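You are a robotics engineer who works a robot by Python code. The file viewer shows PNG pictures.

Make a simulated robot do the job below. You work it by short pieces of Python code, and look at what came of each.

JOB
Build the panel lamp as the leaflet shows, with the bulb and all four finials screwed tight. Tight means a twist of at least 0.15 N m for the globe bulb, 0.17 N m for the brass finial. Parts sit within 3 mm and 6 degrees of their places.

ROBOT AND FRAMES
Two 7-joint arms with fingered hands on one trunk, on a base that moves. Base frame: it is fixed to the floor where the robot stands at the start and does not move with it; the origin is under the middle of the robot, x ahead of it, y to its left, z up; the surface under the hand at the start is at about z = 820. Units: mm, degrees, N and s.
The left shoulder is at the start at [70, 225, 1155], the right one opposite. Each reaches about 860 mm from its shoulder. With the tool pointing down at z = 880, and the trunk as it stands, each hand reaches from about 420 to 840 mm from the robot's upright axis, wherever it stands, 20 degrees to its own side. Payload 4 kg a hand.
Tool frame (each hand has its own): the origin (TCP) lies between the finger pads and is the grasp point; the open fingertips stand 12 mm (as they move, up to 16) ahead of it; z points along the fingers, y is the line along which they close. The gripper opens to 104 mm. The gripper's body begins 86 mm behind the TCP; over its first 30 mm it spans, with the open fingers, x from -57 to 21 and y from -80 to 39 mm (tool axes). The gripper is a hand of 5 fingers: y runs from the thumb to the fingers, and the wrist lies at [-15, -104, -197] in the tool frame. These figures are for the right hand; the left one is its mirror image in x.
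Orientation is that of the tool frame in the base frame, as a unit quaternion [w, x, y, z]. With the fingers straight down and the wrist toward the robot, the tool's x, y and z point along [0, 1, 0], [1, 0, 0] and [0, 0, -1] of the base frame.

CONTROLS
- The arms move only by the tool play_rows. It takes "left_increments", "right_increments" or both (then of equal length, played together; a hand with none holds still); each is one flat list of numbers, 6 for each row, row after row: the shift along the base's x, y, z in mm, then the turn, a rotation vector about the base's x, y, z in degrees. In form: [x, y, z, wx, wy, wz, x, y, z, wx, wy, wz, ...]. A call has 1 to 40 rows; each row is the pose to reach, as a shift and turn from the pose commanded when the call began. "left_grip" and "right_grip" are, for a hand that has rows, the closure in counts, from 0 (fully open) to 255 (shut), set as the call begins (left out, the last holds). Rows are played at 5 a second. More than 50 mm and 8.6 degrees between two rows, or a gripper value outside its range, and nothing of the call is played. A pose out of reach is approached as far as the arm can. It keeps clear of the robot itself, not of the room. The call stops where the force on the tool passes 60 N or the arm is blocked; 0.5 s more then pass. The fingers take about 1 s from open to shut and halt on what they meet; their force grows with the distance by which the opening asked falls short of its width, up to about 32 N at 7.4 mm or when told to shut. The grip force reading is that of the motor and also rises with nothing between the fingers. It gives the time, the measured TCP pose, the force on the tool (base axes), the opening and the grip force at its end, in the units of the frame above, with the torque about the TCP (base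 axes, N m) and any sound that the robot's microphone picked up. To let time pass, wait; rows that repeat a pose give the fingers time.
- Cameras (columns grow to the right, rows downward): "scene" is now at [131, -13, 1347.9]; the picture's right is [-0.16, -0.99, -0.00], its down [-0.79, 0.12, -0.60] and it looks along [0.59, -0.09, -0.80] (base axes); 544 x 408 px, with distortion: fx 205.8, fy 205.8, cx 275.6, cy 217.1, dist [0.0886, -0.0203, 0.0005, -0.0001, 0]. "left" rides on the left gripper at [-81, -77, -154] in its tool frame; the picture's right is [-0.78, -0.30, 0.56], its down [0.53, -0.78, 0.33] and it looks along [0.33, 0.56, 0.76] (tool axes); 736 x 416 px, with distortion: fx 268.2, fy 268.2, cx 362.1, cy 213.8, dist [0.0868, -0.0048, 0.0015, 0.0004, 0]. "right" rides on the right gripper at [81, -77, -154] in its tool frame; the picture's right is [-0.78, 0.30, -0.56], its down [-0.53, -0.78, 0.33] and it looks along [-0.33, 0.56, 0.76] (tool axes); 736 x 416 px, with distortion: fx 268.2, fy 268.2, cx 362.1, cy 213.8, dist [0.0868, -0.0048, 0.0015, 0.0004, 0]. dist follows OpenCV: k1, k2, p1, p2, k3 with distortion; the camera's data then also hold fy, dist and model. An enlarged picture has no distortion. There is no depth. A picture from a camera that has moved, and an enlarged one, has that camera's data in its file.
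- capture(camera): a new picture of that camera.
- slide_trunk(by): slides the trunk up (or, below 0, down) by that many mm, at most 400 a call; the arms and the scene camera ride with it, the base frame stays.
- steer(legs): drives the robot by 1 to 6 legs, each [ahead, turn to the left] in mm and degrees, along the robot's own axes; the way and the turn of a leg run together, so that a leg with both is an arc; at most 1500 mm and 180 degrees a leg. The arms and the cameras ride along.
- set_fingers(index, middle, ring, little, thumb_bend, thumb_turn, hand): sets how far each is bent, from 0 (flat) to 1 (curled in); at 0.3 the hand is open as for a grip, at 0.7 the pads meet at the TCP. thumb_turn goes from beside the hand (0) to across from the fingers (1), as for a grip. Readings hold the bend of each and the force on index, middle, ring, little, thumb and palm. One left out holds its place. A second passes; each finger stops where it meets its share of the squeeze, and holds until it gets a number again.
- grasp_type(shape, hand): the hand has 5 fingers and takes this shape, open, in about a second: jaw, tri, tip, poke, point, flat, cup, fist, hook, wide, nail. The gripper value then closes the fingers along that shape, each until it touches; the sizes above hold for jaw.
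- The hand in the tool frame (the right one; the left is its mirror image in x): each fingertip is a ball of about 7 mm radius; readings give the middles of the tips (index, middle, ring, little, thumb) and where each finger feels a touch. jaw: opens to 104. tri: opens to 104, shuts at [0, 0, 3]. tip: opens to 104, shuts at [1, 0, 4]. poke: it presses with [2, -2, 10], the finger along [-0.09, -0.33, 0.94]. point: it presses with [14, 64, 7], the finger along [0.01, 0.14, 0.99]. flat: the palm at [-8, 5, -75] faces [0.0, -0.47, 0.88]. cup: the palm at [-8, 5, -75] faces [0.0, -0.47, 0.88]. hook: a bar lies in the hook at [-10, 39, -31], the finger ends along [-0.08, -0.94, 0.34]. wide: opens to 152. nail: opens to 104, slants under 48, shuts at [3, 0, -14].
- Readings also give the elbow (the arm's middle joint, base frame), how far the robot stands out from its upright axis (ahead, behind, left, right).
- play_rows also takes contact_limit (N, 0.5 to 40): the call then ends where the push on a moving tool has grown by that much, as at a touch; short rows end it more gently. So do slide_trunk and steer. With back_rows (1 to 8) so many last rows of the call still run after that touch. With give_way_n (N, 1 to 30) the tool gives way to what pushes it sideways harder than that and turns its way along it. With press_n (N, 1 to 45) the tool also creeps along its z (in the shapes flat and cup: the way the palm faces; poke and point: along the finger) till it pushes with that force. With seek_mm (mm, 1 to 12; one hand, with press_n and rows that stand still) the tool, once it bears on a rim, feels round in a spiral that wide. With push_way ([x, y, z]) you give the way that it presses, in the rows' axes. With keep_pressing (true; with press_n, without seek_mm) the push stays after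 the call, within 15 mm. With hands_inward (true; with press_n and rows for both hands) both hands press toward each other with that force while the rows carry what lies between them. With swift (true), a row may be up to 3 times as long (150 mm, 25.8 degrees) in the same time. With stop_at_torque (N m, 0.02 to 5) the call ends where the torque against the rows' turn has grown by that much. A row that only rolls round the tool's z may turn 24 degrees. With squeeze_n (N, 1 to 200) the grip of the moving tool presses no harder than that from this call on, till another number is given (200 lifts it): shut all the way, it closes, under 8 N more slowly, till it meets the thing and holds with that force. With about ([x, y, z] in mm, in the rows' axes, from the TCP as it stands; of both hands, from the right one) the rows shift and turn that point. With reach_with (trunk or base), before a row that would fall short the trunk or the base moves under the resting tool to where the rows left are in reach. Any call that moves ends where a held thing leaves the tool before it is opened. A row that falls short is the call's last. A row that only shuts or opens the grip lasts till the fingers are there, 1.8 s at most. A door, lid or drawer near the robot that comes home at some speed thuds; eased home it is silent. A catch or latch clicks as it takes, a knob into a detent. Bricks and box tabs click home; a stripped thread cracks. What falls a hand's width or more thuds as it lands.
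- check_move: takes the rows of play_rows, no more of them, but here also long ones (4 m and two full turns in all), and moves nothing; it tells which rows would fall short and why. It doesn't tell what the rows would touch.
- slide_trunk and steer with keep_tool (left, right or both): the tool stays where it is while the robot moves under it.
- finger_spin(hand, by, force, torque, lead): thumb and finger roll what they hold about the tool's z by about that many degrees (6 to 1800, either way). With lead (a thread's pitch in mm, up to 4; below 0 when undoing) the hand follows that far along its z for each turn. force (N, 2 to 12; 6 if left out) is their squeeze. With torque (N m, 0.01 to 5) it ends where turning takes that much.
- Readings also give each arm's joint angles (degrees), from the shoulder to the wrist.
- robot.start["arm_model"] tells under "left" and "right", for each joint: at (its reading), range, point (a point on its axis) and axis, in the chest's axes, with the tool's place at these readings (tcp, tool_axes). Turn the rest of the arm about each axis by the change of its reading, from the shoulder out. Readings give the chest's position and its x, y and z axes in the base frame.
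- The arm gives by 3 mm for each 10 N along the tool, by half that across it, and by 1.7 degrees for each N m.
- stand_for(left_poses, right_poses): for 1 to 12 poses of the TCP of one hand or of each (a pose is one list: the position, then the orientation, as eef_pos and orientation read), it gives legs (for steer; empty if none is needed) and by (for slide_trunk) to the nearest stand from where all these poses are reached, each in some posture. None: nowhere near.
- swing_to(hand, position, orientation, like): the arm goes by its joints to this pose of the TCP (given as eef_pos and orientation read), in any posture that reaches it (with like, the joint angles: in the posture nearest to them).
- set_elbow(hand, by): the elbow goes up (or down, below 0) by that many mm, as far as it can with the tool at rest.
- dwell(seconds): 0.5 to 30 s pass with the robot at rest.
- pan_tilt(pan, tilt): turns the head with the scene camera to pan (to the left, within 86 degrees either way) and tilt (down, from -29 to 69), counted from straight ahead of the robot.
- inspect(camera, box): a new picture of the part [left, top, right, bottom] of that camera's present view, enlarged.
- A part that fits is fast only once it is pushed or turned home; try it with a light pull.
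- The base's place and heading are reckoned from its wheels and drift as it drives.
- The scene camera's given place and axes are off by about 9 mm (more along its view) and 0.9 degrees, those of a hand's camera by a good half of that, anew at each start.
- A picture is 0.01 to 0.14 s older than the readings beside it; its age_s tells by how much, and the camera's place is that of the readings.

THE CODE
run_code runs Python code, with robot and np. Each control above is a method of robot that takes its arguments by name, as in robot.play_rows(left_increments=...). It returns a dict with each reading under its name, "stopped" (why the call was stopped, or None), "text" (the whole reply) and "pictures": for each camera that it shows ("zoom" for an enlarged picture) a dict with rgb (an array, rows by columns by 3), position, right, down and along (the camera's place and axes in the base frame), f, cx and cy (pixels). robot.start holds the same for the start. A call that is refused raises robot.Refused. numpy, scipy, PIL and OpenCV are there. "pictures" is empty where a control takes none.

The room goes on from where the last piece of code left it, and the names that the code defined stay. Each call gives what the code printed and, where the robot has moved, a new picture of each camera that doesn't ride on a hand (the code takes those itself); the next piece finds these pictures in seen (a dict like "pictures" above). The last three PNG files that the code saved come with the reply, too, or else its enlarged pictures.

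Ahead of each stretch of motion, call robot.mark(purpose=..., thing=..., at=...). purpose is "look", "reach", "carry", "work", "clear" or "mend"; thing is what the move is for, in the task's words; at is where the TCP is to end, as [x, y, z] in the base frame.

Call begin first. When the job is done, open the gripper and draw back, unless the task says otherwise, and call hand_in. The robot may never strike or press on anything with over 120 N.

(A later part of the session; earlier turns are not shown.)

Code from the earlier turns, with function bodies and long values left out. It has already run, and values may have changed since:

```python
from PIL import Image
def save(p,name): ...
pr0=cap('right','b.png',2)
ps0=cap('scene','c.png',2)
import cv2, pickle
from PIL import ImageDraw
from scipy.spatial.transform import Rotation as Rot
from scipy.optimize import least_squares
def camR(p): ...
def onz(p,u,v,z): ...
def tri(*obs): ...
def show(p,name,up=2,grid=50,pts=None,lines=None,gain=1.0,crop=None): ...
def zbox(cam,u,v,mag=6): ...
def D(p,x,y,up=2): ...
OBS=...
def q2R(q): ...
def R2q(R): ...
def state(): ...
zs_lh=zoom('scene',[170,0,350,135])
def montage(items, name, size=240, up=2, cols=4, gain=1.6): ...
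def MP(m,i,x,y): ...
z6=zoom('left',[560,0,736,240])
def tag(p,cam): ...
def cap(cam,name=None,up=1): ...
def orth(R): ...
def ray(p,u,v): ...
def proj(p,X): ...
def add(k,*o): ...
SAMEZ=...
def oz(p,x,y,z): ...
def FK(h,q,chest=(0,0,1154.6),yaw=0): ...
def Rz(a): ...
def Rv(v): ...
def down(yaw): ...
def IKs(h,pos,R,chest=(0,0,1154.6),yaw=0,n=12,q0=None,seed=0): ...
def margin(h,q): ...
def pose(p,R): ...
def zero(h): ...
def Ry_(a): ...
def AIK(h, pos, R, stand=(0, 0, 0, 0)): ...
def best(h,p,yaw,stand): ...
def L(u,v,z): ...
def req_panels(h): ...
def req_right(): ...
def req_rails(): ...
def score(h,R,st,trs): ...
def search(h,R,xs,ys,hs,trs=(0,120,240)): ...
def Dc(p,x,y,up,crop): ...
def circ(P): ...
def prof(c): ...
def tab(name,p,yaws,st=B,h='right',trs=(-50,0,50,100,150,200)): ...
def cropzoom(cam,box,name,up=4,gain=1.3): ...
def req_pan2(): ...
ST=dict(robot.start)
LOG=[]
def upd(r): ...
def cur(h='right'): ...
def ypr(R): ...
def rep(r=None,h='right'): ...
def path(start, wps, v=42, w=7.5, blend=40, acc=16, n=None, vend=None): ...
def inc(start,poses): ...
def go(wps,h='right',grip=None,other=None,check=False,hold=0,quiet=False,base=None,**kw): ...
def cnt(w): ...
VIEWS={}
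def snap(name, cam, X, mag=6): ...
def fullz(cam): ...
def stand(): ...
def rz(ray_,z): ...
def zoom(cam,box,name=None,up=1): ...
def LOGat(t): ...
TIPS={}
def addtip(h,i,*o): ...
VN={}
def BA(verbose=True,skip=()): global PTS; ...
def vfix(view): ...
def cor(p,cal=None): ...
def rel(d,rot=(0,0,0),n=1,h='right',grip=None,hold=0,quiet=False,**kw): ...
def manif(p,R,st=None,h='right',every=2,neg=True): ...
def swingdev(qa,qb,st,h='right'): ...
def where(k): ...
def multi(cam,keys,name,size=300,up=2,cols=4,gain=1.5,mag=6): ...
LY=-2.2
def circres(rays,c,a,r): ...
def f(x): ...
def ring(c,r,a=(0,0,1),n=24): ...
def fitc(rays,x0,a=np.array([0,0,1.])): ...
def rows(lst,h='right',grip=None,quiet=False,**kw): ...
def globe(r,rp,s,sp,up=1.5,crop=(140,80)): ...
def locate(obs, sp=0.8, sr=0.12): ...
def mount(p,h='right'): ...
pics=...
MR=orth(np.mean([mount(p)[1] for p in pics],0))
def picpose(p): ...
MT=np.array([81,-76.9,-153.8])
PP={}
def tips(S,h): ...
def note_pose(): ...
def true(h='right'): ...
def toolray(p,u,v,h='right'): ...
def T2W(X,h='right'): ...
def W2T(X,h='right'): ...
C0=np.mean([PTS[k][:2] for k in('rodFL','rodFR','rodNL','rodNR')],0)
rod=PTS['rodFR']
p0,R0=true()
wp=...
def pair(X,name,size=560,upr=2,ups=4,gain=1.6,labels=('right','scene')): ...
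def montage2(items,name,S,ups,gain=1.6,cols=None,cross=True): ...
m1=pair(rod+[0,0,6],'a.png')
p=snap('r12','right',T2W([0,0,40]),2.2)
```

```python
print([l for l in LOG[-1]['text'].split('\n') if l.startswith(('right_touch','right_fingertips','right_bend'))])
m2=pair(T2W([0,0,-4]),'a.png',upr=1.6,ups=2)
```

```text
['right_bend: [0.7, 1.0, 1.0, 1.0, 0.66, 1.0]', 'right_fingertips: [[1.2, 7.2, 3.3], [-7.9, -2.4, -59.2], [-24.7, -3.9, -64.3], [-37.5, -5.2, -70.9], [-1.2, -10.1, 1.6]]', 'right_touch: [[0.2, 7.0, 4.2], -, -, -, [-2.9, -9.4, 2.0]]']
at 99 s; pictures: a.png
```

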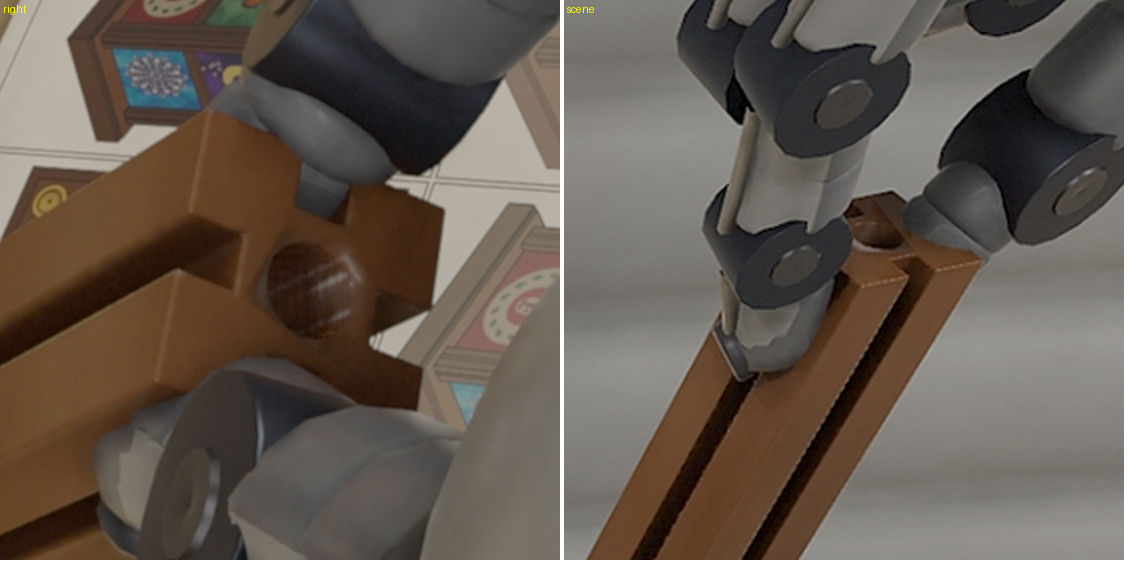

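```python
def fitrigid(obs,x0,R0=np.eye(3),prior=None,sig=0.2):
    # obs: list of (model xyz,(pic,u,v)); returns origin, R
    rs=[(np.array(m,float),)+ray(*o) for m,o in obs]
    def f(x):
        R=Rv(x[3:])@R0; r=np.concatenate([np.cross(x[:3]+R@m-o,d) for m,o,d in rs])/sig
        return r if prior is None else np.r_[r,prior(x)]
    s=least_squares(f,np.r_[x0,0,0,0],loss='soft_l1'); e=np.linalg.norm(s.fun[:3*len(rs)].reshape(-1,3),axis=1)*sig
    print('fit',s.x,'res',e); return s.x[:3],Rv(s.x[3:])@R0
H=196;G=2.2
ob=[((-10,10,0),MP(m1,0,228,314)),((-10,G,0),MP(m1,0,202,387)),((-10,-G,0),MP(m1,0,184,435)),((-10,-10,0),MP(m1,0,158,513)),((-G,-10,0),MP(m1,0,231,535)),((G,-10,0),MP(m1,0,277,546)),
((10,10,0),MP(m1,1,813,151)),((G,10,0),MP(m1,1,852,201)),((-G,10,0),MP(m1,1,874,232)),((-10,10,0),MP(m1,1,914,282)),((-10,G,0),MP(m1,1,978,266)),((-10,-G,0),MP(m1,1,1016,257)),((-10,-10,0),MP(m1,1,1081,241)),
((-10,10,H),MP(m2,0,211,111)),((-10,G,H),MP(m2,0,190,213)),((-10,-G,H),MP(m2,0,178,269)),((-10,-10,H),MP(m2,0,156,382)),((10,10,H),MP(m2,0,444,209)),((10,G,H),MP(m2,0,431,307)),
((-10,10,H),MP(m2,1,860,286)),((-10,G,H),MP(m2,1,907,277)),((-10,-G,H),MP(m2,1,936,269)),((-10,-10,H),MP(m2,1,981,260))]
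tipobs=[MP(m1,0,246,288),MP(m1,1,835,319)]
print(tri(*tipobs),rod)
locate([('rodFR',tipobs[0])]); locate([('rodFR',tipobs[1])],sp=.8,sr=.03)
o,R=fitrigid(ob,rod+[0,0,8],Rz(LY)); print(o-rod,'top in tool',W2T(o+R@[0,0,H]),'bottom in tool',W2T(o))
```

```text
(array([ 456.86, -346.61, 1061.18]), [0.4, 0.4]) [ 458.22 -345.77 1060.22]
view ('right', 99.0) [ 1.03  0.58  0.34  0.04 -0.08  0.  ] res [0.12]
view ('scene', 99.0) [ 0.48  0.94 -0.41  0.01 -0.    0.01] res [0.11]
fit [ 466.28 -358.62 1069.24   -4.11   -2.23    8.3 ] res [0.69 0.31 0.31 0.21 0.24 0.02 0.4  0.21 0.3  0.05 0.27 0.28 0.47 0.19 0.12 0.31 0.3  0.43 0.44 0.77 0.56 0.83 0.64]
[  8.06 -12.85   9.02] top in tool [-0.78 -0.78 -8.21] bottom in tool [-10.04 -13.65 187.15]
at 99 s; pictures: none, as the robot has not moved
```

```python
def place(o,R,od,Rd,d=(0,0,0)):
    # tool pose that takes a held part from (o,R) to (od,Rd)
    P,Q=true(); M=Rd@R.T; return np.array(od)+M@(P-o)+np.array(d),M@Q
tg=place(o,R,rod+[0,0,5],Rz(LY)); print(tg[0],ypr(tg[1]))
go([tg],base=true(),v=10,w=3,hold=1)
note_pose(); print(ST['right_fingertips'])
m1=pair(rod+[0,0,6],'a.png'); m2=pair(T2W([0,0,-4]),'b.png',upr=1.6,ups=2)
```

```text
[ 457.3  -344.26 1253.12] [79.78  4.19  2.  ]
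t=100.2 stop=None pos=[ 457.3 -342.8 1252.9] ypr=[79.78  4.41  1.68] F=[-0.3, -0.2, -0.4] T=[0.01, 0.0, -0.02] open=9.2 gf=14.2 ff=[23.1, 0.0, 0.1, 0.0, 32.7, 0.0] q=[86, 67, -50, 87, 123, -102, -45] chest=1263.0
   > right joints allow a turn about the tool's z of: [210.0, -30.0]
[[1.2, 7.2, 3.3], [-7.9, -2.4, -59.2], [-24.7, -3.9, -64.3], [-37.5, -5.2, -70.9], [-1.2, -10.1, 1.6]]
at 100 s; pictures: scene, a.png, b.png
```

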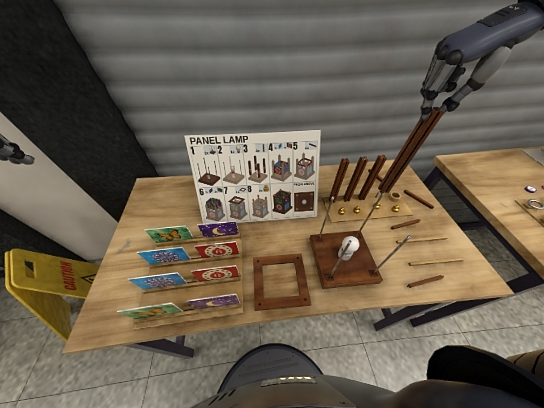

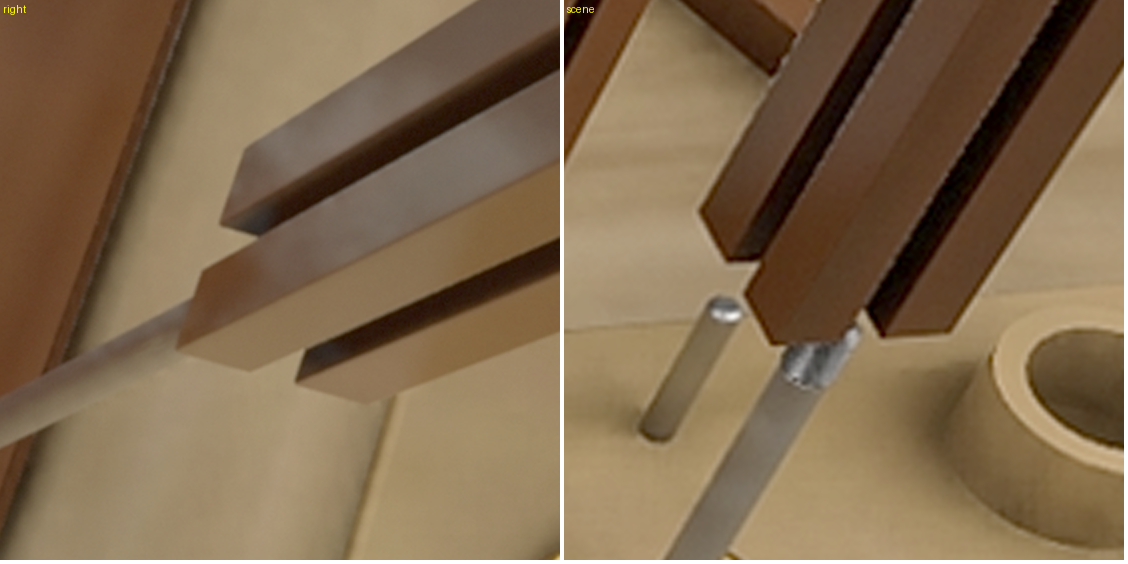

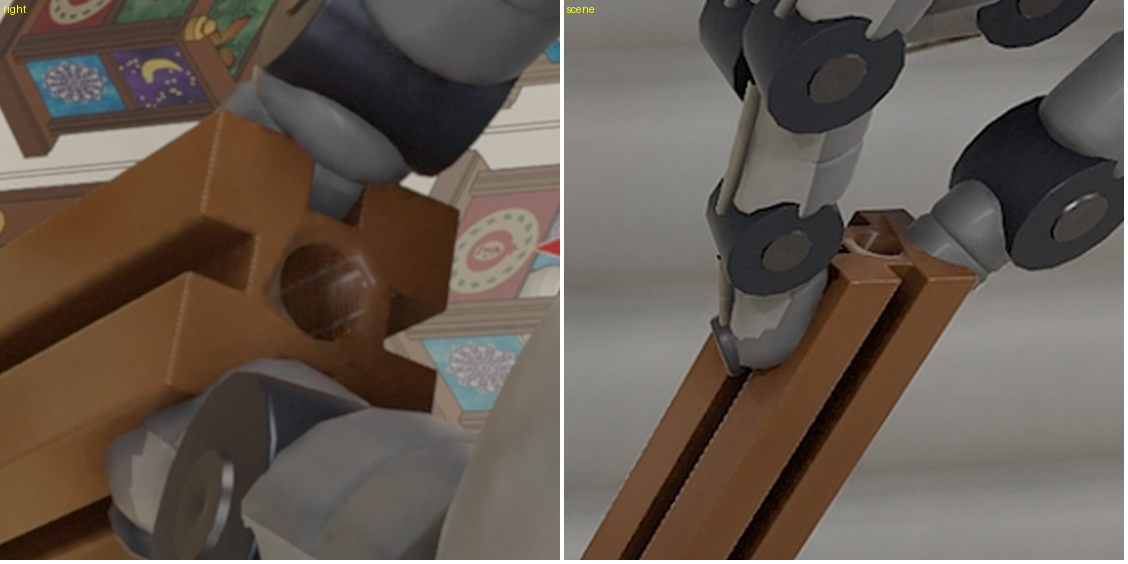

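```python
def locate(obs,lines=(),sp=.7,sr=.1,quiet=False):
    view=(obs[0][1][0] if obs else lines[0][1][0])['view']
    if view[0]=='scene': sr=.03
    def f(x):
        VN[view]=x; r=[]
        for k,(p,u,v) in obs:
            X=where(k) if isinstance(k,str) else np.array(k); o,d=ray(p,u,v); r+=list(np.cross(X-o,d)/0.2)
        for k,(p,u,v) in lines:
            X=where(k) if isinstance(k,str) else np.array(k); o,d=ray(p,u,v); n=np.cross(d,[0,0,1]); r+=[(X-o)@n/np.linalg.norm(n)/0.1,0,0]
        return np.r_[r,x[:3]/sp,x[3:]/sr]
    s=least_squares(f,np.zeros(6)); VN[view]=s.x
    if not quiet: print('view',view,s.x,'res',np.linalg.norm(s.fun[:-6].reshape(-1,3),axis=1)*.2)
def rodmid(p,X,dz,half=7):
    # finds the rod's two silhouette edges dz below X; returns pixel of the middle
    a=np.asarray(p['rgb']).astype('float32'); c=proj(p,X+[0,0,-dz]); t=proj(p,X+[0,0,-dz-1])-c; t/=np.linalg.norm(t); n=np.array([-t[1],t[0]])
    o,d=ray(p,*c); s=np.cross(d,[0,0,1]); s/=np.linalg.norm(s); k=abs((proj(p,X+[0,0,-dz]+s)-c)@n)
    S=np.arange(-half*k,half*k,.25); Tt=np.arange(-4,4.1,1)
    Pm=(c+S[:,None,None]*n+Tt[None,:,None]*t).astype('float32')
    pr=cv2.remap(a,Pm[...,0],Pm[...,1],cv2.INTER_LINEAR).mean(1)
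    from scipy.ndimage import gaussian_filter1d
    g=np.linalg.norm(gaussian_filter1d(pr,3,axis=0,order=1),axis=1); best_=None
    for w in np.arange(5.4,6.3,.05):
        m=int(round(w*k/.25)); sc=np.sqrt(g[:-m]*g[m:]); i=np.argmax(sc)
        if best_ is None or sc[i]>best_[0]: best_=(sc[i],(S[i]+S[i+m])/2,w)
    print('  rod edge fit: off mm %.2f width %.2f score %.2f'%(best_[1]/k,best_[2],best_[0]))
    return (p,*(c+best_[1]*n))
ph,psn=m1[0][0],m1[1][0]
lh=[('rodFR',rodmid(ph,rod,dz)) for dz in(35,50,65)]; ls=[('rodFR',rodmid(psn,rod,dz)) for dz in(12,20,30)]
locate([],lh); locate([('rodFR',MP(m1,1,835,319))],ls)
ob=[((-10,10,0),MP(m1,0,245,148)),((-10,G,0),MP(m1,0,220,223)),((-10,-G,0),MP(m1,0,203,269)),((-10,-10,0),MP(m1,0,177,349)),((-G,-10,0),MP(m1,0,249,371)),((G,-10,0),MP(m1,0,295,382)),((10,-10,0),MP(m1,0,367,404)),
((10,10,0),MP(m1,1,699,210)),((G,10,0),MP(m1,1,730,263)),((-G,10,0),MP(m1,1,745,292)),((-10,10,0),MP(m1,1,775,345)),((-10,-G,0),MP(m1,1,882,337)),((-10,-10,0),MP(m1,1,950,333)),
((-10,10,H),MP(m2,0,223,111)),((-10,G,H),MP(m2,0,202,214)),((-10,-G,H),MP(m2,0,191,272)),((-10,-10,H),MP(m2,0,168,384)),((10,10,H),MP(m2,0,459,210)),((10,G,H),MP(m2,0,446,308)),
((-10,10,H),MP(m2,1,848,283)),((-10,G,H),MP(m2,1,900,281)),((-10,-G,H),MP(m2,1,928,280)),((-10,-10,H),MP(m2,1,976,278))]
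o,R=fitrigid(ob,rod+[0,0,8],Rz(LY)); print(o-rod,'top in tool',W2T(o+R@[0,0,H]),'bottom in tool',W2T(o))
o2,R2=fitrigid(ob[:13],rod+[0,0,8],Rz(LY)); print(o2-rod)
```

```text
rod edge fit: off mm -0.09 width 5.40 score 3.77
  rod edge fit: off mm -0.07 width 5.40 score 2.49
  rod edge fit: off mm 1.08 width 5.75 score 1.50
  rod edge fit: off mm -1.35 width 5.40 score 6.08
  rod edge fit: off mm -1.34 width 5.40 score 8.06
  rod edge fit: off mm -1.36 width 5.40 score 8.78
view ('right', 100.2) [-0.12  0.72  0.   -0.16 -0.16  0.  ] res [0.69 0.75 1.41]
view ('scene', 100.2) [ 0.58  1.02 -0.4   0.01 -0.    0.02] res [0.11 0.04 0.01 0.05]
fit [ 461.23 -344.04 1065.25    0.28   -0.6    -0.22] res [0.52 0.32 0.24 0.29 0.24 0.03 0.36 0.26 0.32 0.22 0.16 0.47 0.72 0.15 0.03 0.21 0.25 0.2  0.31 0.47 0.51 0.45 0.31]
[3.   1.72 5.03] top in tool [-0.86 -0.69 -7.66] bottom in tool [-10.44 -13.21 187.7 ]
fit [ 461.46 -344.08 1064.56    1.71    0.21   -0.33] res [0.37 0.18 0.08 0.32 0.22 0.18 0.2  0.18 0.35 0.15 0.1  0.17 0.3 ]
[3.24 1.69 4.35]
at 100 s; pictures: none, as the robot has not moved
```

```python
from scipy.ndimage import gaussian_filter1d
def rodmid(p,X,dz,half=7,ws=np.arange(4.5,6.3,.05),quiet=False):
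    a=np.asarray(p['rgb']).astype('float32'); c=proj(p,X+[0,0,-dz]); t=proj(p,X+[0,0,-dz-1])-c; t/=np.linalg.norm(t); n=np.array([-t[1],t[0]])
    o,d=ray(p,*c); s=np.cross(d,[0,0,1]); s/=np.linalg.norm(s); k=abs((proj(p,X+[0,0,-dz]+s)-c)@n)
    S=np.arange(-half*k,half*k,.25); Tt=np.arange(-6,6.1,1)
    Pm=(c+S[:,None,None]*n+Tt[None,:,None]*t).astype('float32')
    pr=cv2.remap(a,Pm[...,0],Pm[...,1],cv2.INTER_LINEAR).mean(1)
    g=np.linalg.norm(gaussian_filter1d(pr,3,axis=0,order=1),axis=1); best_=None
    for w in ws:
        m=int(round(w*k/.25)); sc=np.sqrt(g[:-m]*g[m:]); i=np.argmax(sc)
        if best_ is None or sc[i]>best_[0]: best_=(sc[i],(S[i]+S[i+m])/2,w)
    if not quiet: print('  rod dz',dz,'off mm %.2f width %.2f score %.2f'%(best_[1]/k,best_[2],best_[0]))
    return (p,*(c+best_[1]*n))
VN.pop(ph['view']); VN.pop(psn['view'])
lh=[('rodFR',rodmid(ph,rod,dz)) for dz in(25,35,45,55,65,85)]; ls=[('rodFR',rodmid(psn,rod,dz)) for dz in(12,20,30)]
m3=multi('right',['rodFL','FR-+','FL--','rodNL'],'b.png',size=280)
show(ph,'a.png',up=1.5,gain=1.6,lines=[[rod,rod-[0,0,100]]])
```

```text
rod dz 25 off mm 0.46 width 4.50 score 4.74
  rod dz 35 off mm 0.41 width 4.50 score 3.82
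  rod dz 45 off mm -0.11 width 5.30 score 3.14
  rod dz 55 off mm -0.02 width 5.20 score 2.45
  rod dz 65 off mm 2.21 width 4.50 score 1.41
  rod dz 85 off mm -0.13 width 5.65 score 2.51
  rod dz 12 off mm -1.30 width 5.25 score 6.06
  rod dz 20 off mm -1.34 width 5.35 score 7.90
  rod dz 30 off mm -1.31 width 5.30 score 8.89
at 100 s; pictures: b.png, a.png
```

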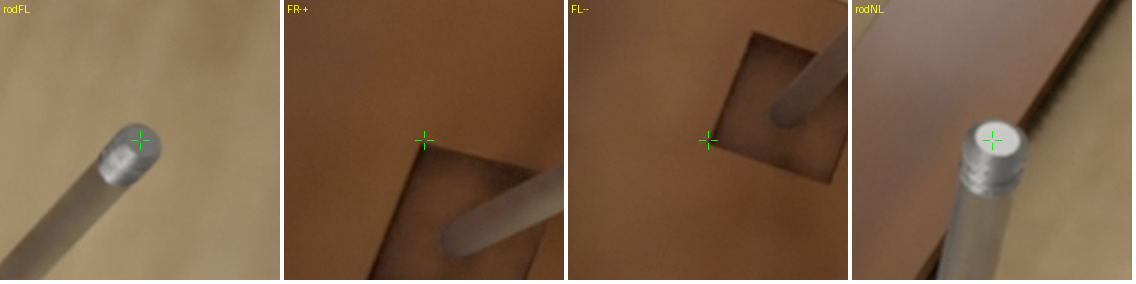

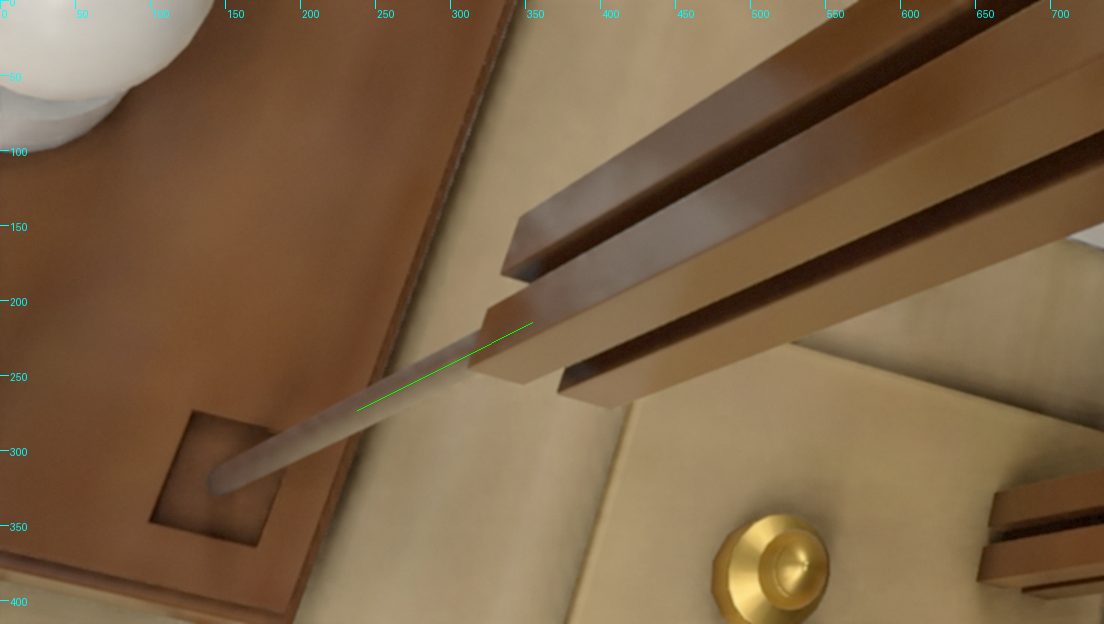

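```python
locate([('rodFL',MP(m3,0,140,142)),('FR-+',MP(m3,1,422,145))],lh[2:4]); locate([('rodFR',MP(m1,1,835,319))],ls)
o,R=fitrigid(ob,rod+[0,0,8],Rz(LY)); print(o-rod,'top in tool',W2T(o+R@[0,0,H]),'bottom in tool',W2T(o))
o2,R2=fitrigid(ob[:13],rod+[0,0,8],R,prior=lambda x:x[3:]/0.2); print(o2-rod)
```

```text
view ('right', 100.2) [ 0.14 -0.19 -0.03  0.1   0.01  0.06] res [0.11 0.21 0.03 0.17]
view ('scene', 100.2) [ 0.56  1.01 -0.4   0.01 -0.    0.02] res [0.08 0.   0.07 0.01]
fit [ 461.14 -344.11 1065.02    0.49   -0.44   -0.47] res [0.45 0.15 0.17 0.18 0.34 0.09 0.41 0.12 0.18 0.09 0.08 0.4  0.62 0.18 0.13 0.08 0.13 0.28 0.33 0.33 0.34 0.31 0.32]
[2.92 1.66 4.8 ] top in tool [-1.01 -0.5  -7.47] bottom in tool [-10.65 -13.19 187.89]
fit [ 461.25 -344.15 1064.74    0.05    0.01   -0.07] res [0.37 0.08 0.09 0.18 0.35 0.15 0.4  0.02 0.21 0.06 0.13 0.32 0.5 ]
[3.03 1.62 4.52]
at 100 s; pictures: none, as the robot has not moved
```

```python
def edgeobs(p,A,B,rng,n=5,lo=.15,hi=.85,sg=None):
    a=p.get('_f')
    if a is None: a=p['_f']=np.sqrt(np.asarray(p['rgb']).astype('float32'))*16
    out=[]; Hh,W=a.shape[:2]; e=(B-A)/np.linalg.norm(B-A)
    for t_ in np.linspace(lo,hi,n):
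        X=A+(B-A)*t_; c=proj(p,X); t=proj(p,X+e*.5)-c; t/=np.linalg.norm(t); nn=np.array([-t[1],t[0]])
        if not(10<c[0]<W-10 and 10<c[1]<Hh-10): continue
        o,d=ray(p,*c); s=np.cross(d,e); s/=np.linalg.norm(s); k=abs((proj(p,X+s)-c)@nn)
        S=np.arange(-rng*k-3,rng*k+3,.25); Tt=np.arange(-2,2.1,1)
        Pm=(c+S[:,None,None]*nn+Tt[None,:,None]*t).astype('float32')
        pr=cv2.remap(a,Pm[...,0],Pm[...,1],cv2.INTER_LINEAR,borderMode=cv2.BORDER_REPLICATE).mean(1)
        g=np.linalg.norm(gaussian_filter1d(pr,sg or 3,axis=0,order=1),axis=1)*4
        w=g*np.exp(-.5*(S/(rng*k))**2); w[:6]=0; w[-6:]=0
        pk=[i for i in range(6,len(S)-6) if g[i]>=g[i-1] and g[i]>=g[i+1]]
        if not pk: continue
        i=max(pk,key=lambda j:w[j])
        if g[i]>3: out.append((c+S[i]*nn,g[i]))
    return out
def edgefit(items,o,R,rngs=(2,1,.6),sp=3,sr=1,quiet=False,n=5):
    # items: list of (pic,[(A,B),...]) in the part's frame
    o0,R0=np.array(o,float),R; x=np.zeros(6)
    for rng in rngs:
        o,R=o0+x[:3],Rv(x[3:])@R0; E=[];pix=[]
        for p,eds in items:
            for A,B in eds:
                A,B=np.array(A,float),np.array(B,float)
                for uv,g in edgeobs(p,o+R@A,o+R@B,rng,n): E.append((A,(B-A)/np.linalg.norm(B-A))+ray(p,*uv)+(min(g/15,1),)); pix.append((p,uv))
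        A_,e_,O_,d_,w_=[np.array([q[j] for q in E]) for j in range(5)]
        def f(x):
            R=Rv(x[3:])@R0; nn=np.cross(d_,e_@R.T); nn/=np.linalg.norm(nn,axis=1)[:,None]
            return np.r_[((o0+x[:3]+A_@R.T-O_)*nn).sum(1)*w_/0.15,x[:3]/sp,x[3:]/sr]
        s=least_squares(f,x,loss='cauchy'); x=s.x
    r=np.abs(s.fun[:-6])*.15/w_
    if not quiet: print('edgefit shift',x,'n',len(r),'median',np.median(r).round(2),'out',(r>.5).sum())
    return o0+x[:3],Rv(x[3:])@R0
def overlay(m,name_in,lines,name=None):
    im=Image.open(name_in).convert('RGB'); S=int(2*(m[0][3]))
    for (p,u,v,ox,oy,up),Ls in zip(m,lines):
        box=(int(ox-S/2),int(oy-S/2),int(ox+S/2),int(oy+S/2)); t=im.crop(box); d=ImageDraw.Draw(t)
        for A,B in Ls:
            q=(proj(p,np.linspace(A,B,25))-[u,v])*up+S/2
            for x,y in q: d.ellipse([x-.6,y-.6,x+.6,y+.6],fill=(0,255,0))
        im.paste(t,box)
    im.save(name or name_in)
def wl(eds,o,R): return [(o+R@np.array(A,float),o+R@np.array(B,float)) for A,B in eds]
def vert(x,y,z0=1,z1=30): return ((x,y,z0),(x,y,z1))
# bottom of a post: seen from (-x,-y) by the hand camera and from (-x,+y) by the scene camera
EH=[((-10,10,0),(-10,G,0)),((-10,-G,0),(-10,-10,0)),((-10,-10,0),(-G,-10,0)),((G,-10,0),(10,-10,0)),vert(-10,10),vert(-10,G),vert(-10,-G),vert(-G,-10),vert(G,-10),vert(10,-10),vert(-10,10,30,60),vert(10,-10,30,60)]
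ES=[((10,10,0),(G,10,0)),((-G,10,0),(-10,10,0)),((-10,10,0),(-10,G,0)),((-10,-G,0),(-10,-10,0)),vert(10,10),vert(-10,-10),vert(G,10),vert(-10,-G),vert(10,10,30,55),vert(-10,-10,30,55)]
def held(o,R):
    P,Q=true(); return Q.T@(o-P),Q.T@R
def inworld(hp):
    P,Q=true(); return P+Q@hp[0],Q@hp[1]
HP=held(o,R)
tg=place(o,R,rod+[0,0,3],Rz(LY))
go([tg],base=true(),v=10,w=3,hold=1); note_pose()
m1=pair(rod+[0,0,6],'a.png'); ph,psn=m1[0][0],m1[1][0]
lh=[('rodFR',rodmid(ph,rod,dz,ws=[5.3])) for dz in(45,50,55,60)]; ls=[('rodFR',rodmid(psn,rod,dz,ws=[5.3])) for dz in(15,20,30)]
locate([],lh); locate([],ls)
o,R=edgefit([(ph,EH),(psn,ES)],*inworld(HP),sr=.3); print(o-rod,np.degrees(Rot.from_matrix(R@Rz(-LY)).as_rotvec()))
overlay(m1,'a.png',[wl(EH,o,R)+[(rod,rod-[0,0,80])],wl(ES,o,R)+[(rod,rod-[0,0,80])]])
```

```text
t=100.9 stop=None pos=[ 455.4 -344.3 1252. ] ypr=[80.24  3.99  2.3 ] F=[0.4, 0.2, -1.2] T=[-0.03, 0.01, -0.01] open=9.2 gf=14.1 ff=[23.1, 0.1, 0.0, 0.1, 32.7, 0.0] q=[86, 67, -51, 87, 123, -102, -45] chest=1263.0
   > right joints allow a turn about the tool's z of: [210.0, -30.0]
  rod dz 45 off mm -0.12 width 5.30 score 2.63
  rod dz 50 off mm -0.08 width 5.30 score 2.84
  rod dz 55 off mm -0.09 width 5.30 score 2.61
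  rod dz 60 off mm -0.05 width 5.30 score 2.02
  rod dz 15 off mm -1.38 width 5.30 score 6.26
  rod dz 20 off mm -1.39 width 5.30 score 7.80
  rod dz 30 off mm -1.41 width 5.30 score 8.78
view ('right', 100.9) [-0.06  0.07  0.   -0.   -0.    0.  ] res [0.08 0.01 0.01 0.08]
view ('scene', 100.9) [ 0.84  0.82  0.    0.01 -0.01  0.02] res [0.01 0.01 0.05]
edgefit shift [ 0.55  0.33  0.83 -0.1   0.05 -0.09] n 110 median 0.11 out 20
[-0.42  0.58  3.51] [-0.2   0.21 -0.02]
at 101 s; pictures: scene, a.png
```

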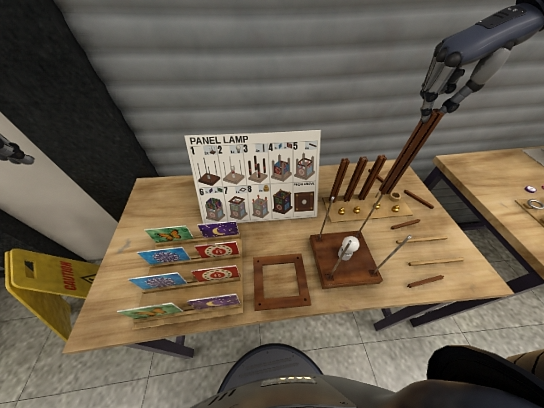

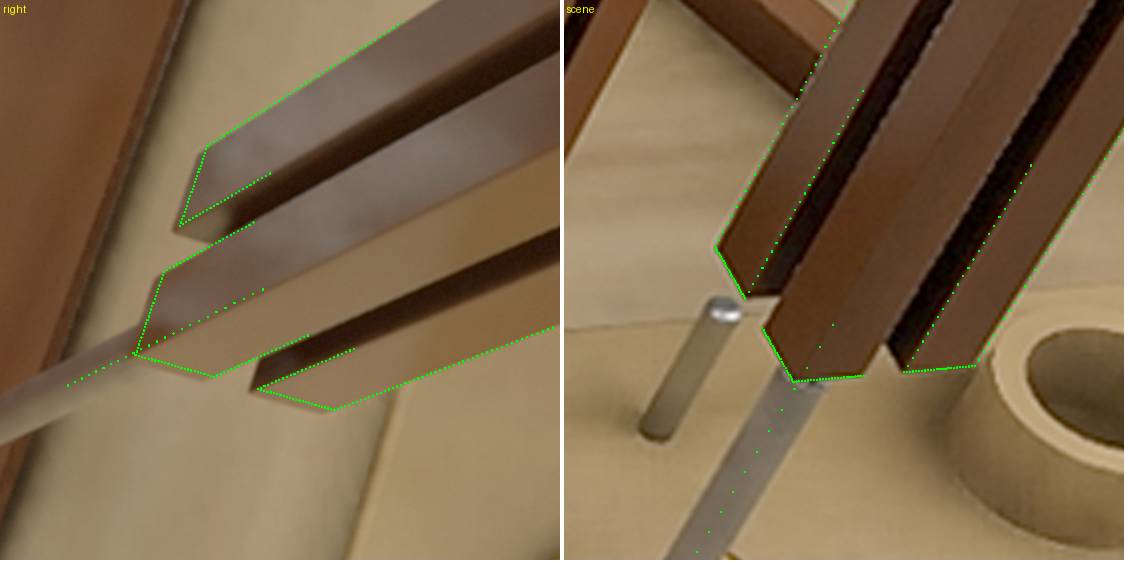

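```python
rows([[0.4,-0.6,-1]]+[[0.4,-0.6,-z] for z in(3,5,7,10,14,19,24)],contact_limit=2.5); note_pose()
m1=pair(rod+[0,0,-12],'a.png')
```

```text
t=102.9 stop=None pos=[ 455.8 -345.8 1227.8] ypr=[80.24  3.99  2.3 ] F=[-0.5, 0.5, -1.7] T=[-0.01, -0.01, -0.01] open=9.2 gf=14.0 ff=[23.1, 0.0, 0.0, 0.0, 32.9, 0.0] q=[82, 69, -51, 89, 123, -100, -48] chest=1263.0
   > right joints allow a turn about the tool's z of: [220.0, -70.0]
at 103 s; pictures: scene, a.png
```

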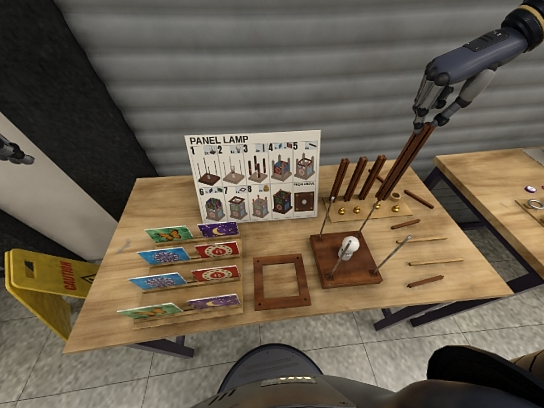

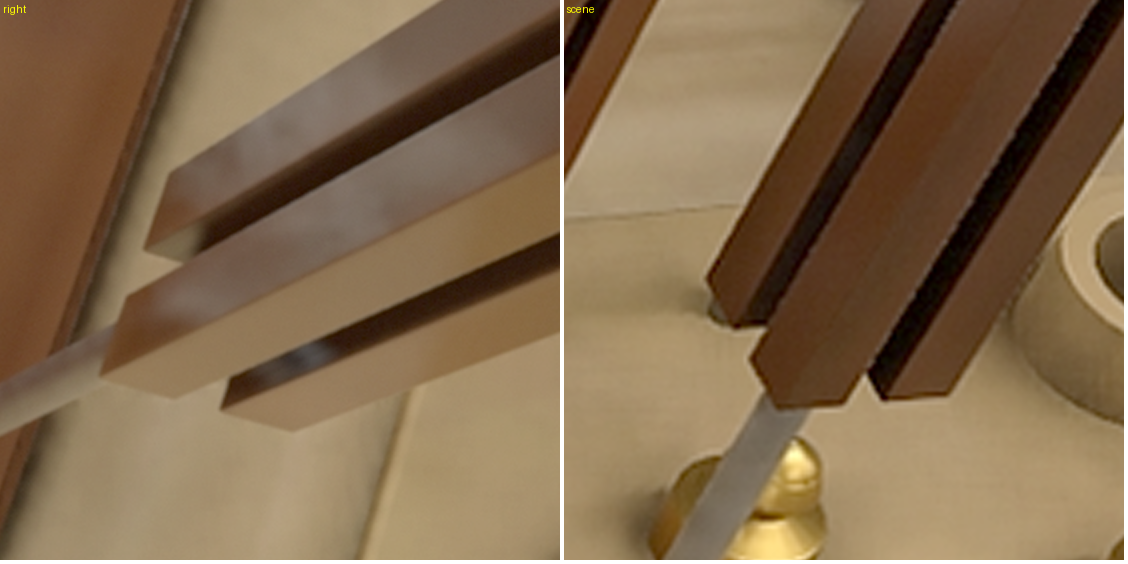

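```python
P,Q=true(); ZB=np.mean([PTS[k][2] for k in SAMEZ[0]]); print('base top',ZB)
go([(P+[0,0,-178],Q)],base=(P,Q),v=25,squeeze_n=5,grip=255); note_pose(); print(ST['right_fingertips'])
m1=pair(np.r_[rod[:2],ZB+4],'a.png'); m2=pair(T2W([0,0,-4]),'b.png',upr=1.6,ups=3)
```

```text
base top 852.0693094643084
t=105.2 stop=None pos=[ 458.1 -347.5 1049. ] ypr=[80.13  3.89  2.42] F=[0.2, 0.1, 0.1] T=[-0.01, -0.05, -0.01] open=5.3 gf=3.2 ff=[16.2, 0.0, 0.0, 0.1, 26.5, 0.0] q=[61, 76, -59, 96, 121, -77, -64] chest=1261.9
   > right joints allow a turn about the tool's z of: [210.0, -130.0]
[[0.1, 8.1, 3.8], [-7.7, -3.2, -57.6], [-24.7, -3.8, -64.1], [-36.9, -5.6, -70.3], [-0.6, -9.7, 3.5]]
at 105 s; pictures: scene, a.png, b.png
```

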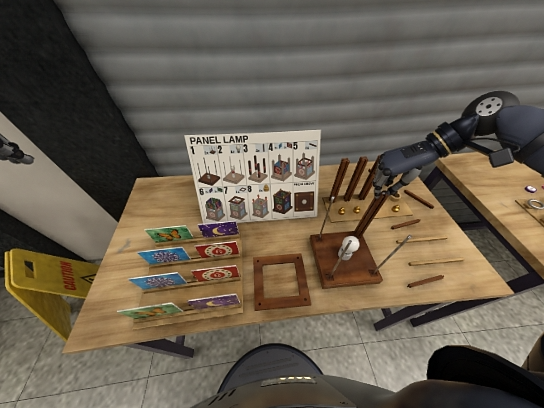

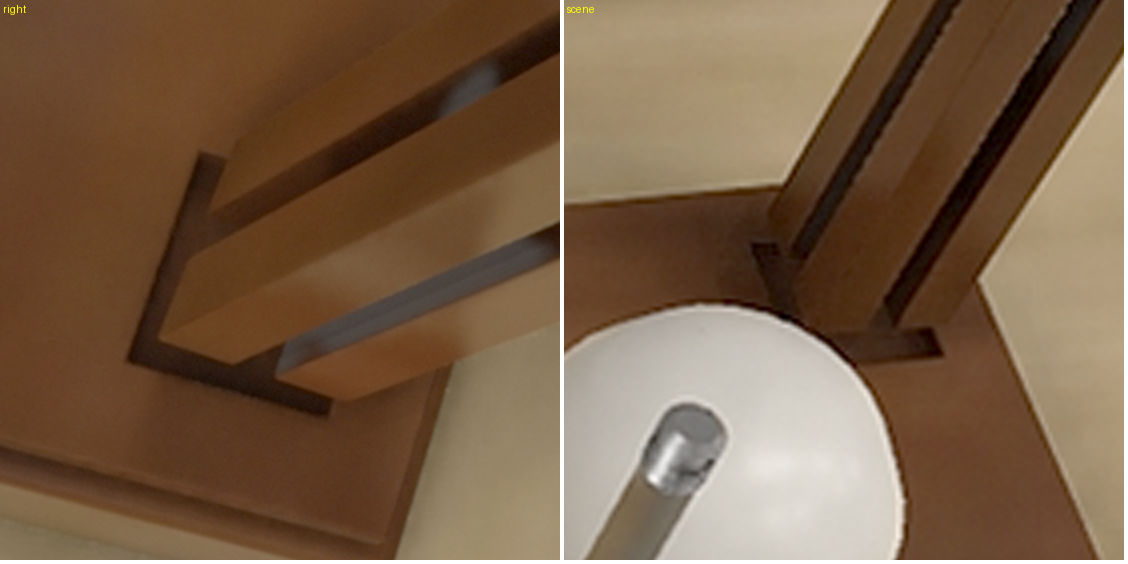

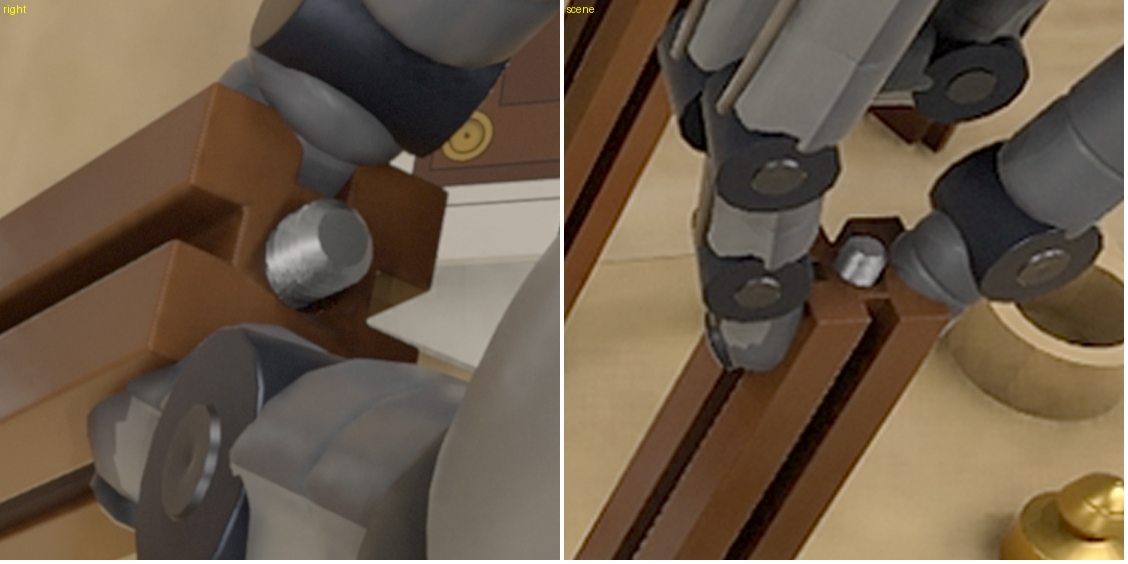

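```python
def ang(a,b): d=b-a; return np.degrees(np.arctan2(d[1],d[0]))
pk=[onz(*MP(m1,0,x,y),ZB) for x,y in[(200,151),(128,360),(329,417)]]
print('pocket',pk,ang(pk[1],pk[0])-90,ang(pk[1],pk[2]),np.linalg.norm(pk[0]-pk[1]),np.linalg.norm(pk[2]-pk[1]))
locate([('FR-+',MP(m1,0,200,151)),('FR--',MP(m1,0,128,360)),('rodFR',MP(m2,0,343,238))]); locate([('FR++',MP(m1,1,751,243)),('FR--',MP(m1,1,944,356)),('rodFR',MP(m2,1,867,249))])
ob=[((-10,10,0),MP(m1,0,233,143)),((-10,G,0),MP(m1,0,208,212)),((-10,-G,0),MP(m1,0,188,259)),((-10,-10,0),MP(m1,0,160,337)),((-G,-10,0),MP(m1,0,233,365)),((G,-10,0),MP(m1,0,277,376)),((10,-10,0),MP(m1,0,349,401)),
((-10,10,H),MP(m2,0,217,83)),((-10,G,H),MP(m2,0,191,183)),((-10,-G,H),MP(m2,0,176,239)),((-10,-10,H),MP(m2,0,150,349)),((10,10,H),MP(m2,0,448,192)),((10,G,H),MP(m2,0,432,289)),
((-10,10,H),MP(m2,1,818,321)),((-10,G,H),MP(m2,1,872,319)),((-10,-G,H),MP(m2,1,900,318)),((-10,-10,H),MP(m2,1,949,316))]
o,R=fitrigid(ob,np.r_[rod[:2],ZB+8],Rz(LY)); print(o-np.r_[rod[:2],ZB],'top in tool',W2T(o+R@[0,0,H]))
```

```text
pocket [array([ 447.54, -334.78,  852.07]), array([ 446.85, -355.55,  852.07]), array([ 467.82, -356.53,  852.07])] -1.8979632952407286 -2.674931625318173 20.77999557897868 20.989757777866572
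view ('right', 105.2) [ 0.16 -0.43 -0.77  0.07 -0.07  0.  ] res [0.03 0.14 0.16]
view ('scene', 105.2) [ 0.75  0.65 -0.37 -0.    0.    0.01] res [0.5  0.34 0.25]
fit [ 458.38 -345.53  860.12    0.29   -0.03   -2.26] res [0.61 0.25 0.1  0.25 0.15 0.13 0.1  0.15 0.09 0.16 0.09 0.24 0.13 0.24 0.24 0.07 0.54]
[0.16 0.23 8.05] top in tool [-0.8  -0.32 -6.52]
at 105 s; pictures: none, as the robot has not moved
```

```python
z0=true()[0][2]
rows([[0,0,-2,0,0,1.2],[0,0,-4,0,0,2.3]]+[[0,0,-z,0,0,2.3] for z in(6,8,10,12,14,16)],contact_limit=4); note_pose(); print('down by',z0-true()[0][2])
m1=pair(np.r_[rod[:2],ZB+4],'a.png'); m2=pair(T2W([0,0,-4]),'b.png',upr=1.6,ups=3)
```

```text
t=107.4 stop=stopped in row 8 (right hand): the force on the tool changed by as much as was asked; the commanded pose now lies on the row's line, as far along as the tool got pos=[ 458.2 -343.9 1039.1] ypr=[82.31  3.85  2.61] F=[-0.4, 0.3, 0.0] T=[0.03, -0.02, -0.02] open=4.6 gf=4.1 ff=[15.6, 0.0, 0.1, 0.0, 26.6, 0.0] q=[60, 75, -59, 94, 121, -78, -67] chest=1261.9
   > right joints allow a turn about the tool's z of: [210.0, -120.0]
   > stopped in row 8 (right hand): the force on the tool changed by as much as was asked; the commanded pose now lies on the row's line, as far along as the tool got
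down by 11.346013289987468
at 107 s; pictures: scene, a.png, b.png
```

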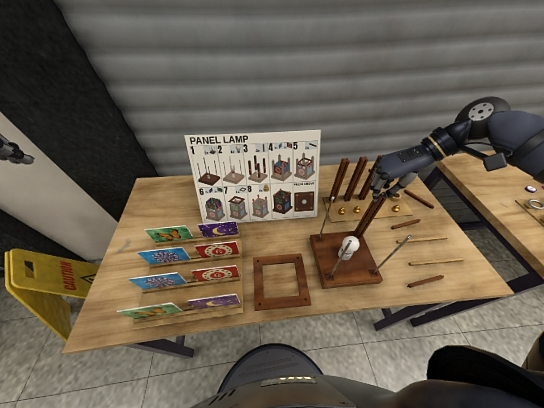

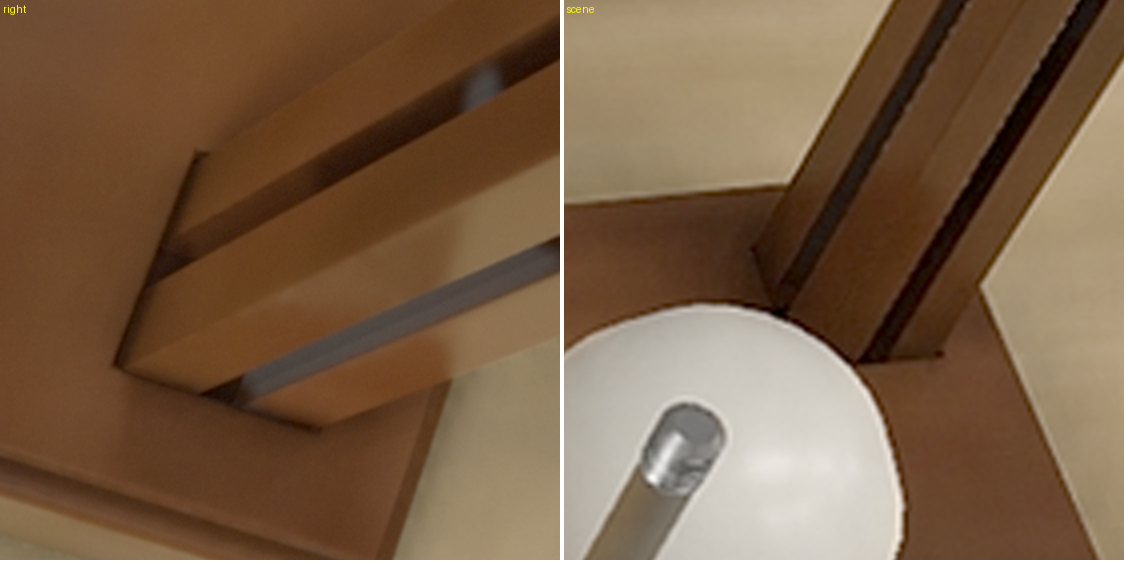

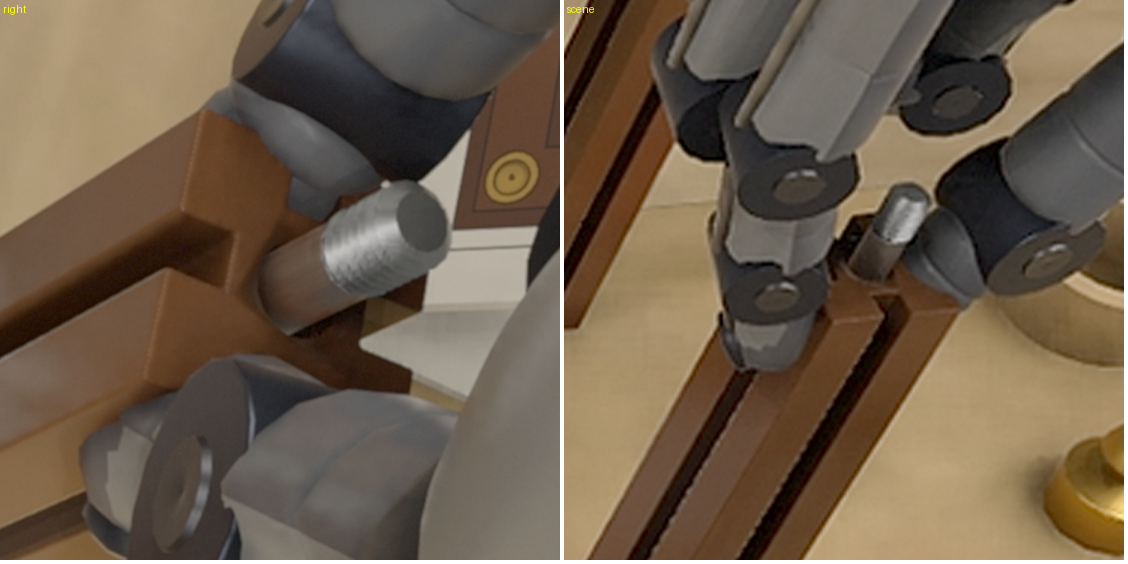

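```python
robot.mark(purpose='clear',thing='post',at=[458,-346,1100])
rel([0,0,0],grip=cnt(40),squeeze_n=14); note_pose(); print(ST['right_fingertips'])
m1=pair(np.r_[rod[:2],ZB+4],'a.png',size=400,upr=1.4,ups=3); m2=pair(T2W([0,0,-4]),'b.png',size=400,upr=1.1,ups=2)
```

```text
t=109.4 stop=None pos=[ 457.8 -345.8 1037.1] ypr=[82.43  3.84  2.5 ] F=[-0.2, 0.3, 0.4] T=[0.03, 0.02, -0.01] open=40.4 gf=0.1 ff=[0.1, 0.1, 0.0, 0.1, 0.0, 0.0] q=[60, 75, -59, 94, 121, -78, -67] chest=1262.4
   > right joints allow a turn about the tool's z of: [210.0, -120.0]
[[-0.1, 27.3, 3.7], [-8.0, -4.0, -47.5], [-24.8, -7.2, -54.9], [-36.6, -8.2, -61.8], [0.0, -28.1, 3.2]]
at 109 s; pictures: scene, a.png, b.png
```

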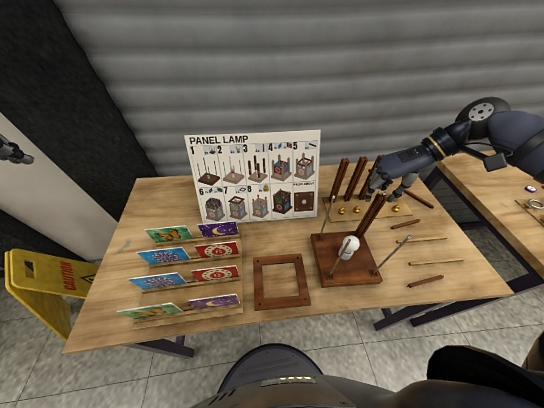

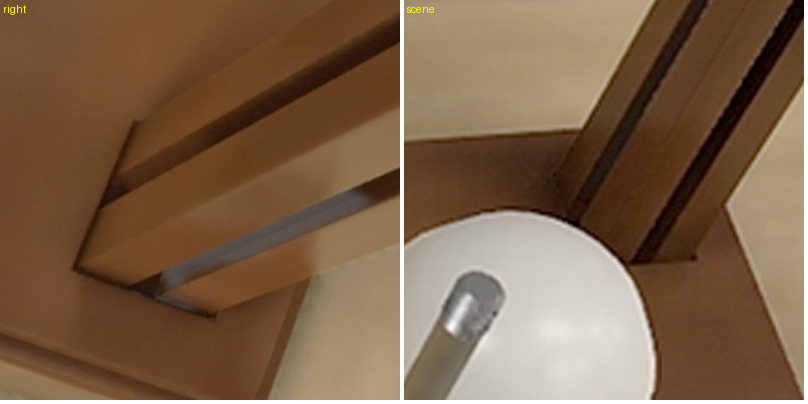

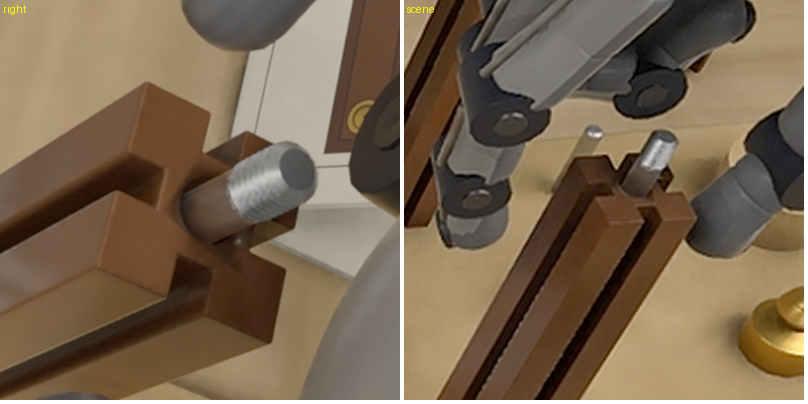

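```python
print('leaflet frame top right',tri(D(z6,762,111),(ps0,325.5,105.7)))
a=np.array([574,-246.7,822]); b=tri(D(z6,762,111),(ps0,325.5,105.7))[0]; n_=np.cross([.06,1,0],b-a); n_/=np.linalg.norm(n_)
for xy in[(955,518),(0,551)]:
    o_,d_=ray(*D(zs_lh,*xy)); print(o_+d_*((a-o_)@n_)/(d_@n_))
def reach_post(k):
    pt=PTS[k]; robot.mark(purpose='reach',thing='post',at=[float(pt[0]),float(pt[1]),1018.])
    P,Q=true()
    wp=[([P[0],P[1],1110],down(LY+88)),([pt[0]-20,pt[1],1115],down(LY+8)),([pt[0],pt[1],1085],down(LY)),([pt[0],pt[1],1045],down(LY))]
    go(wp,base=(P,Q),grip=cnt(36)); note_pose()
    return multi('right',[k],'a.png',size=400,cols=1,up=1.5)
m1=reach_post('p1')
```

```text
leaflet frame top right (array([ 713.43, -248.92, 1054.25]), [1.7, 1.7])
[ 730.16 -257.9  1082.99]
[ 755.49  166.68 1082.75]
t=113.2 stop=None pos=[ 639.4 -325.1 1044.6] ypr=[-2.11  0.09  0.57] F=[-0.5, 0.2, -0.2] T=[-0.03, -0.02, 0.03] open=37.7 gf=0.1 ff=[0.0, 0.1, 0.0, 0.1, 0.0, 0.1] q=[71, 55, -67, 90, 58, -68, 37] chest=1266.2
   > right joints allow a turn about the tool's z of: [130.0, -100.0]
at 113 s; pictures: scene, a.png
```

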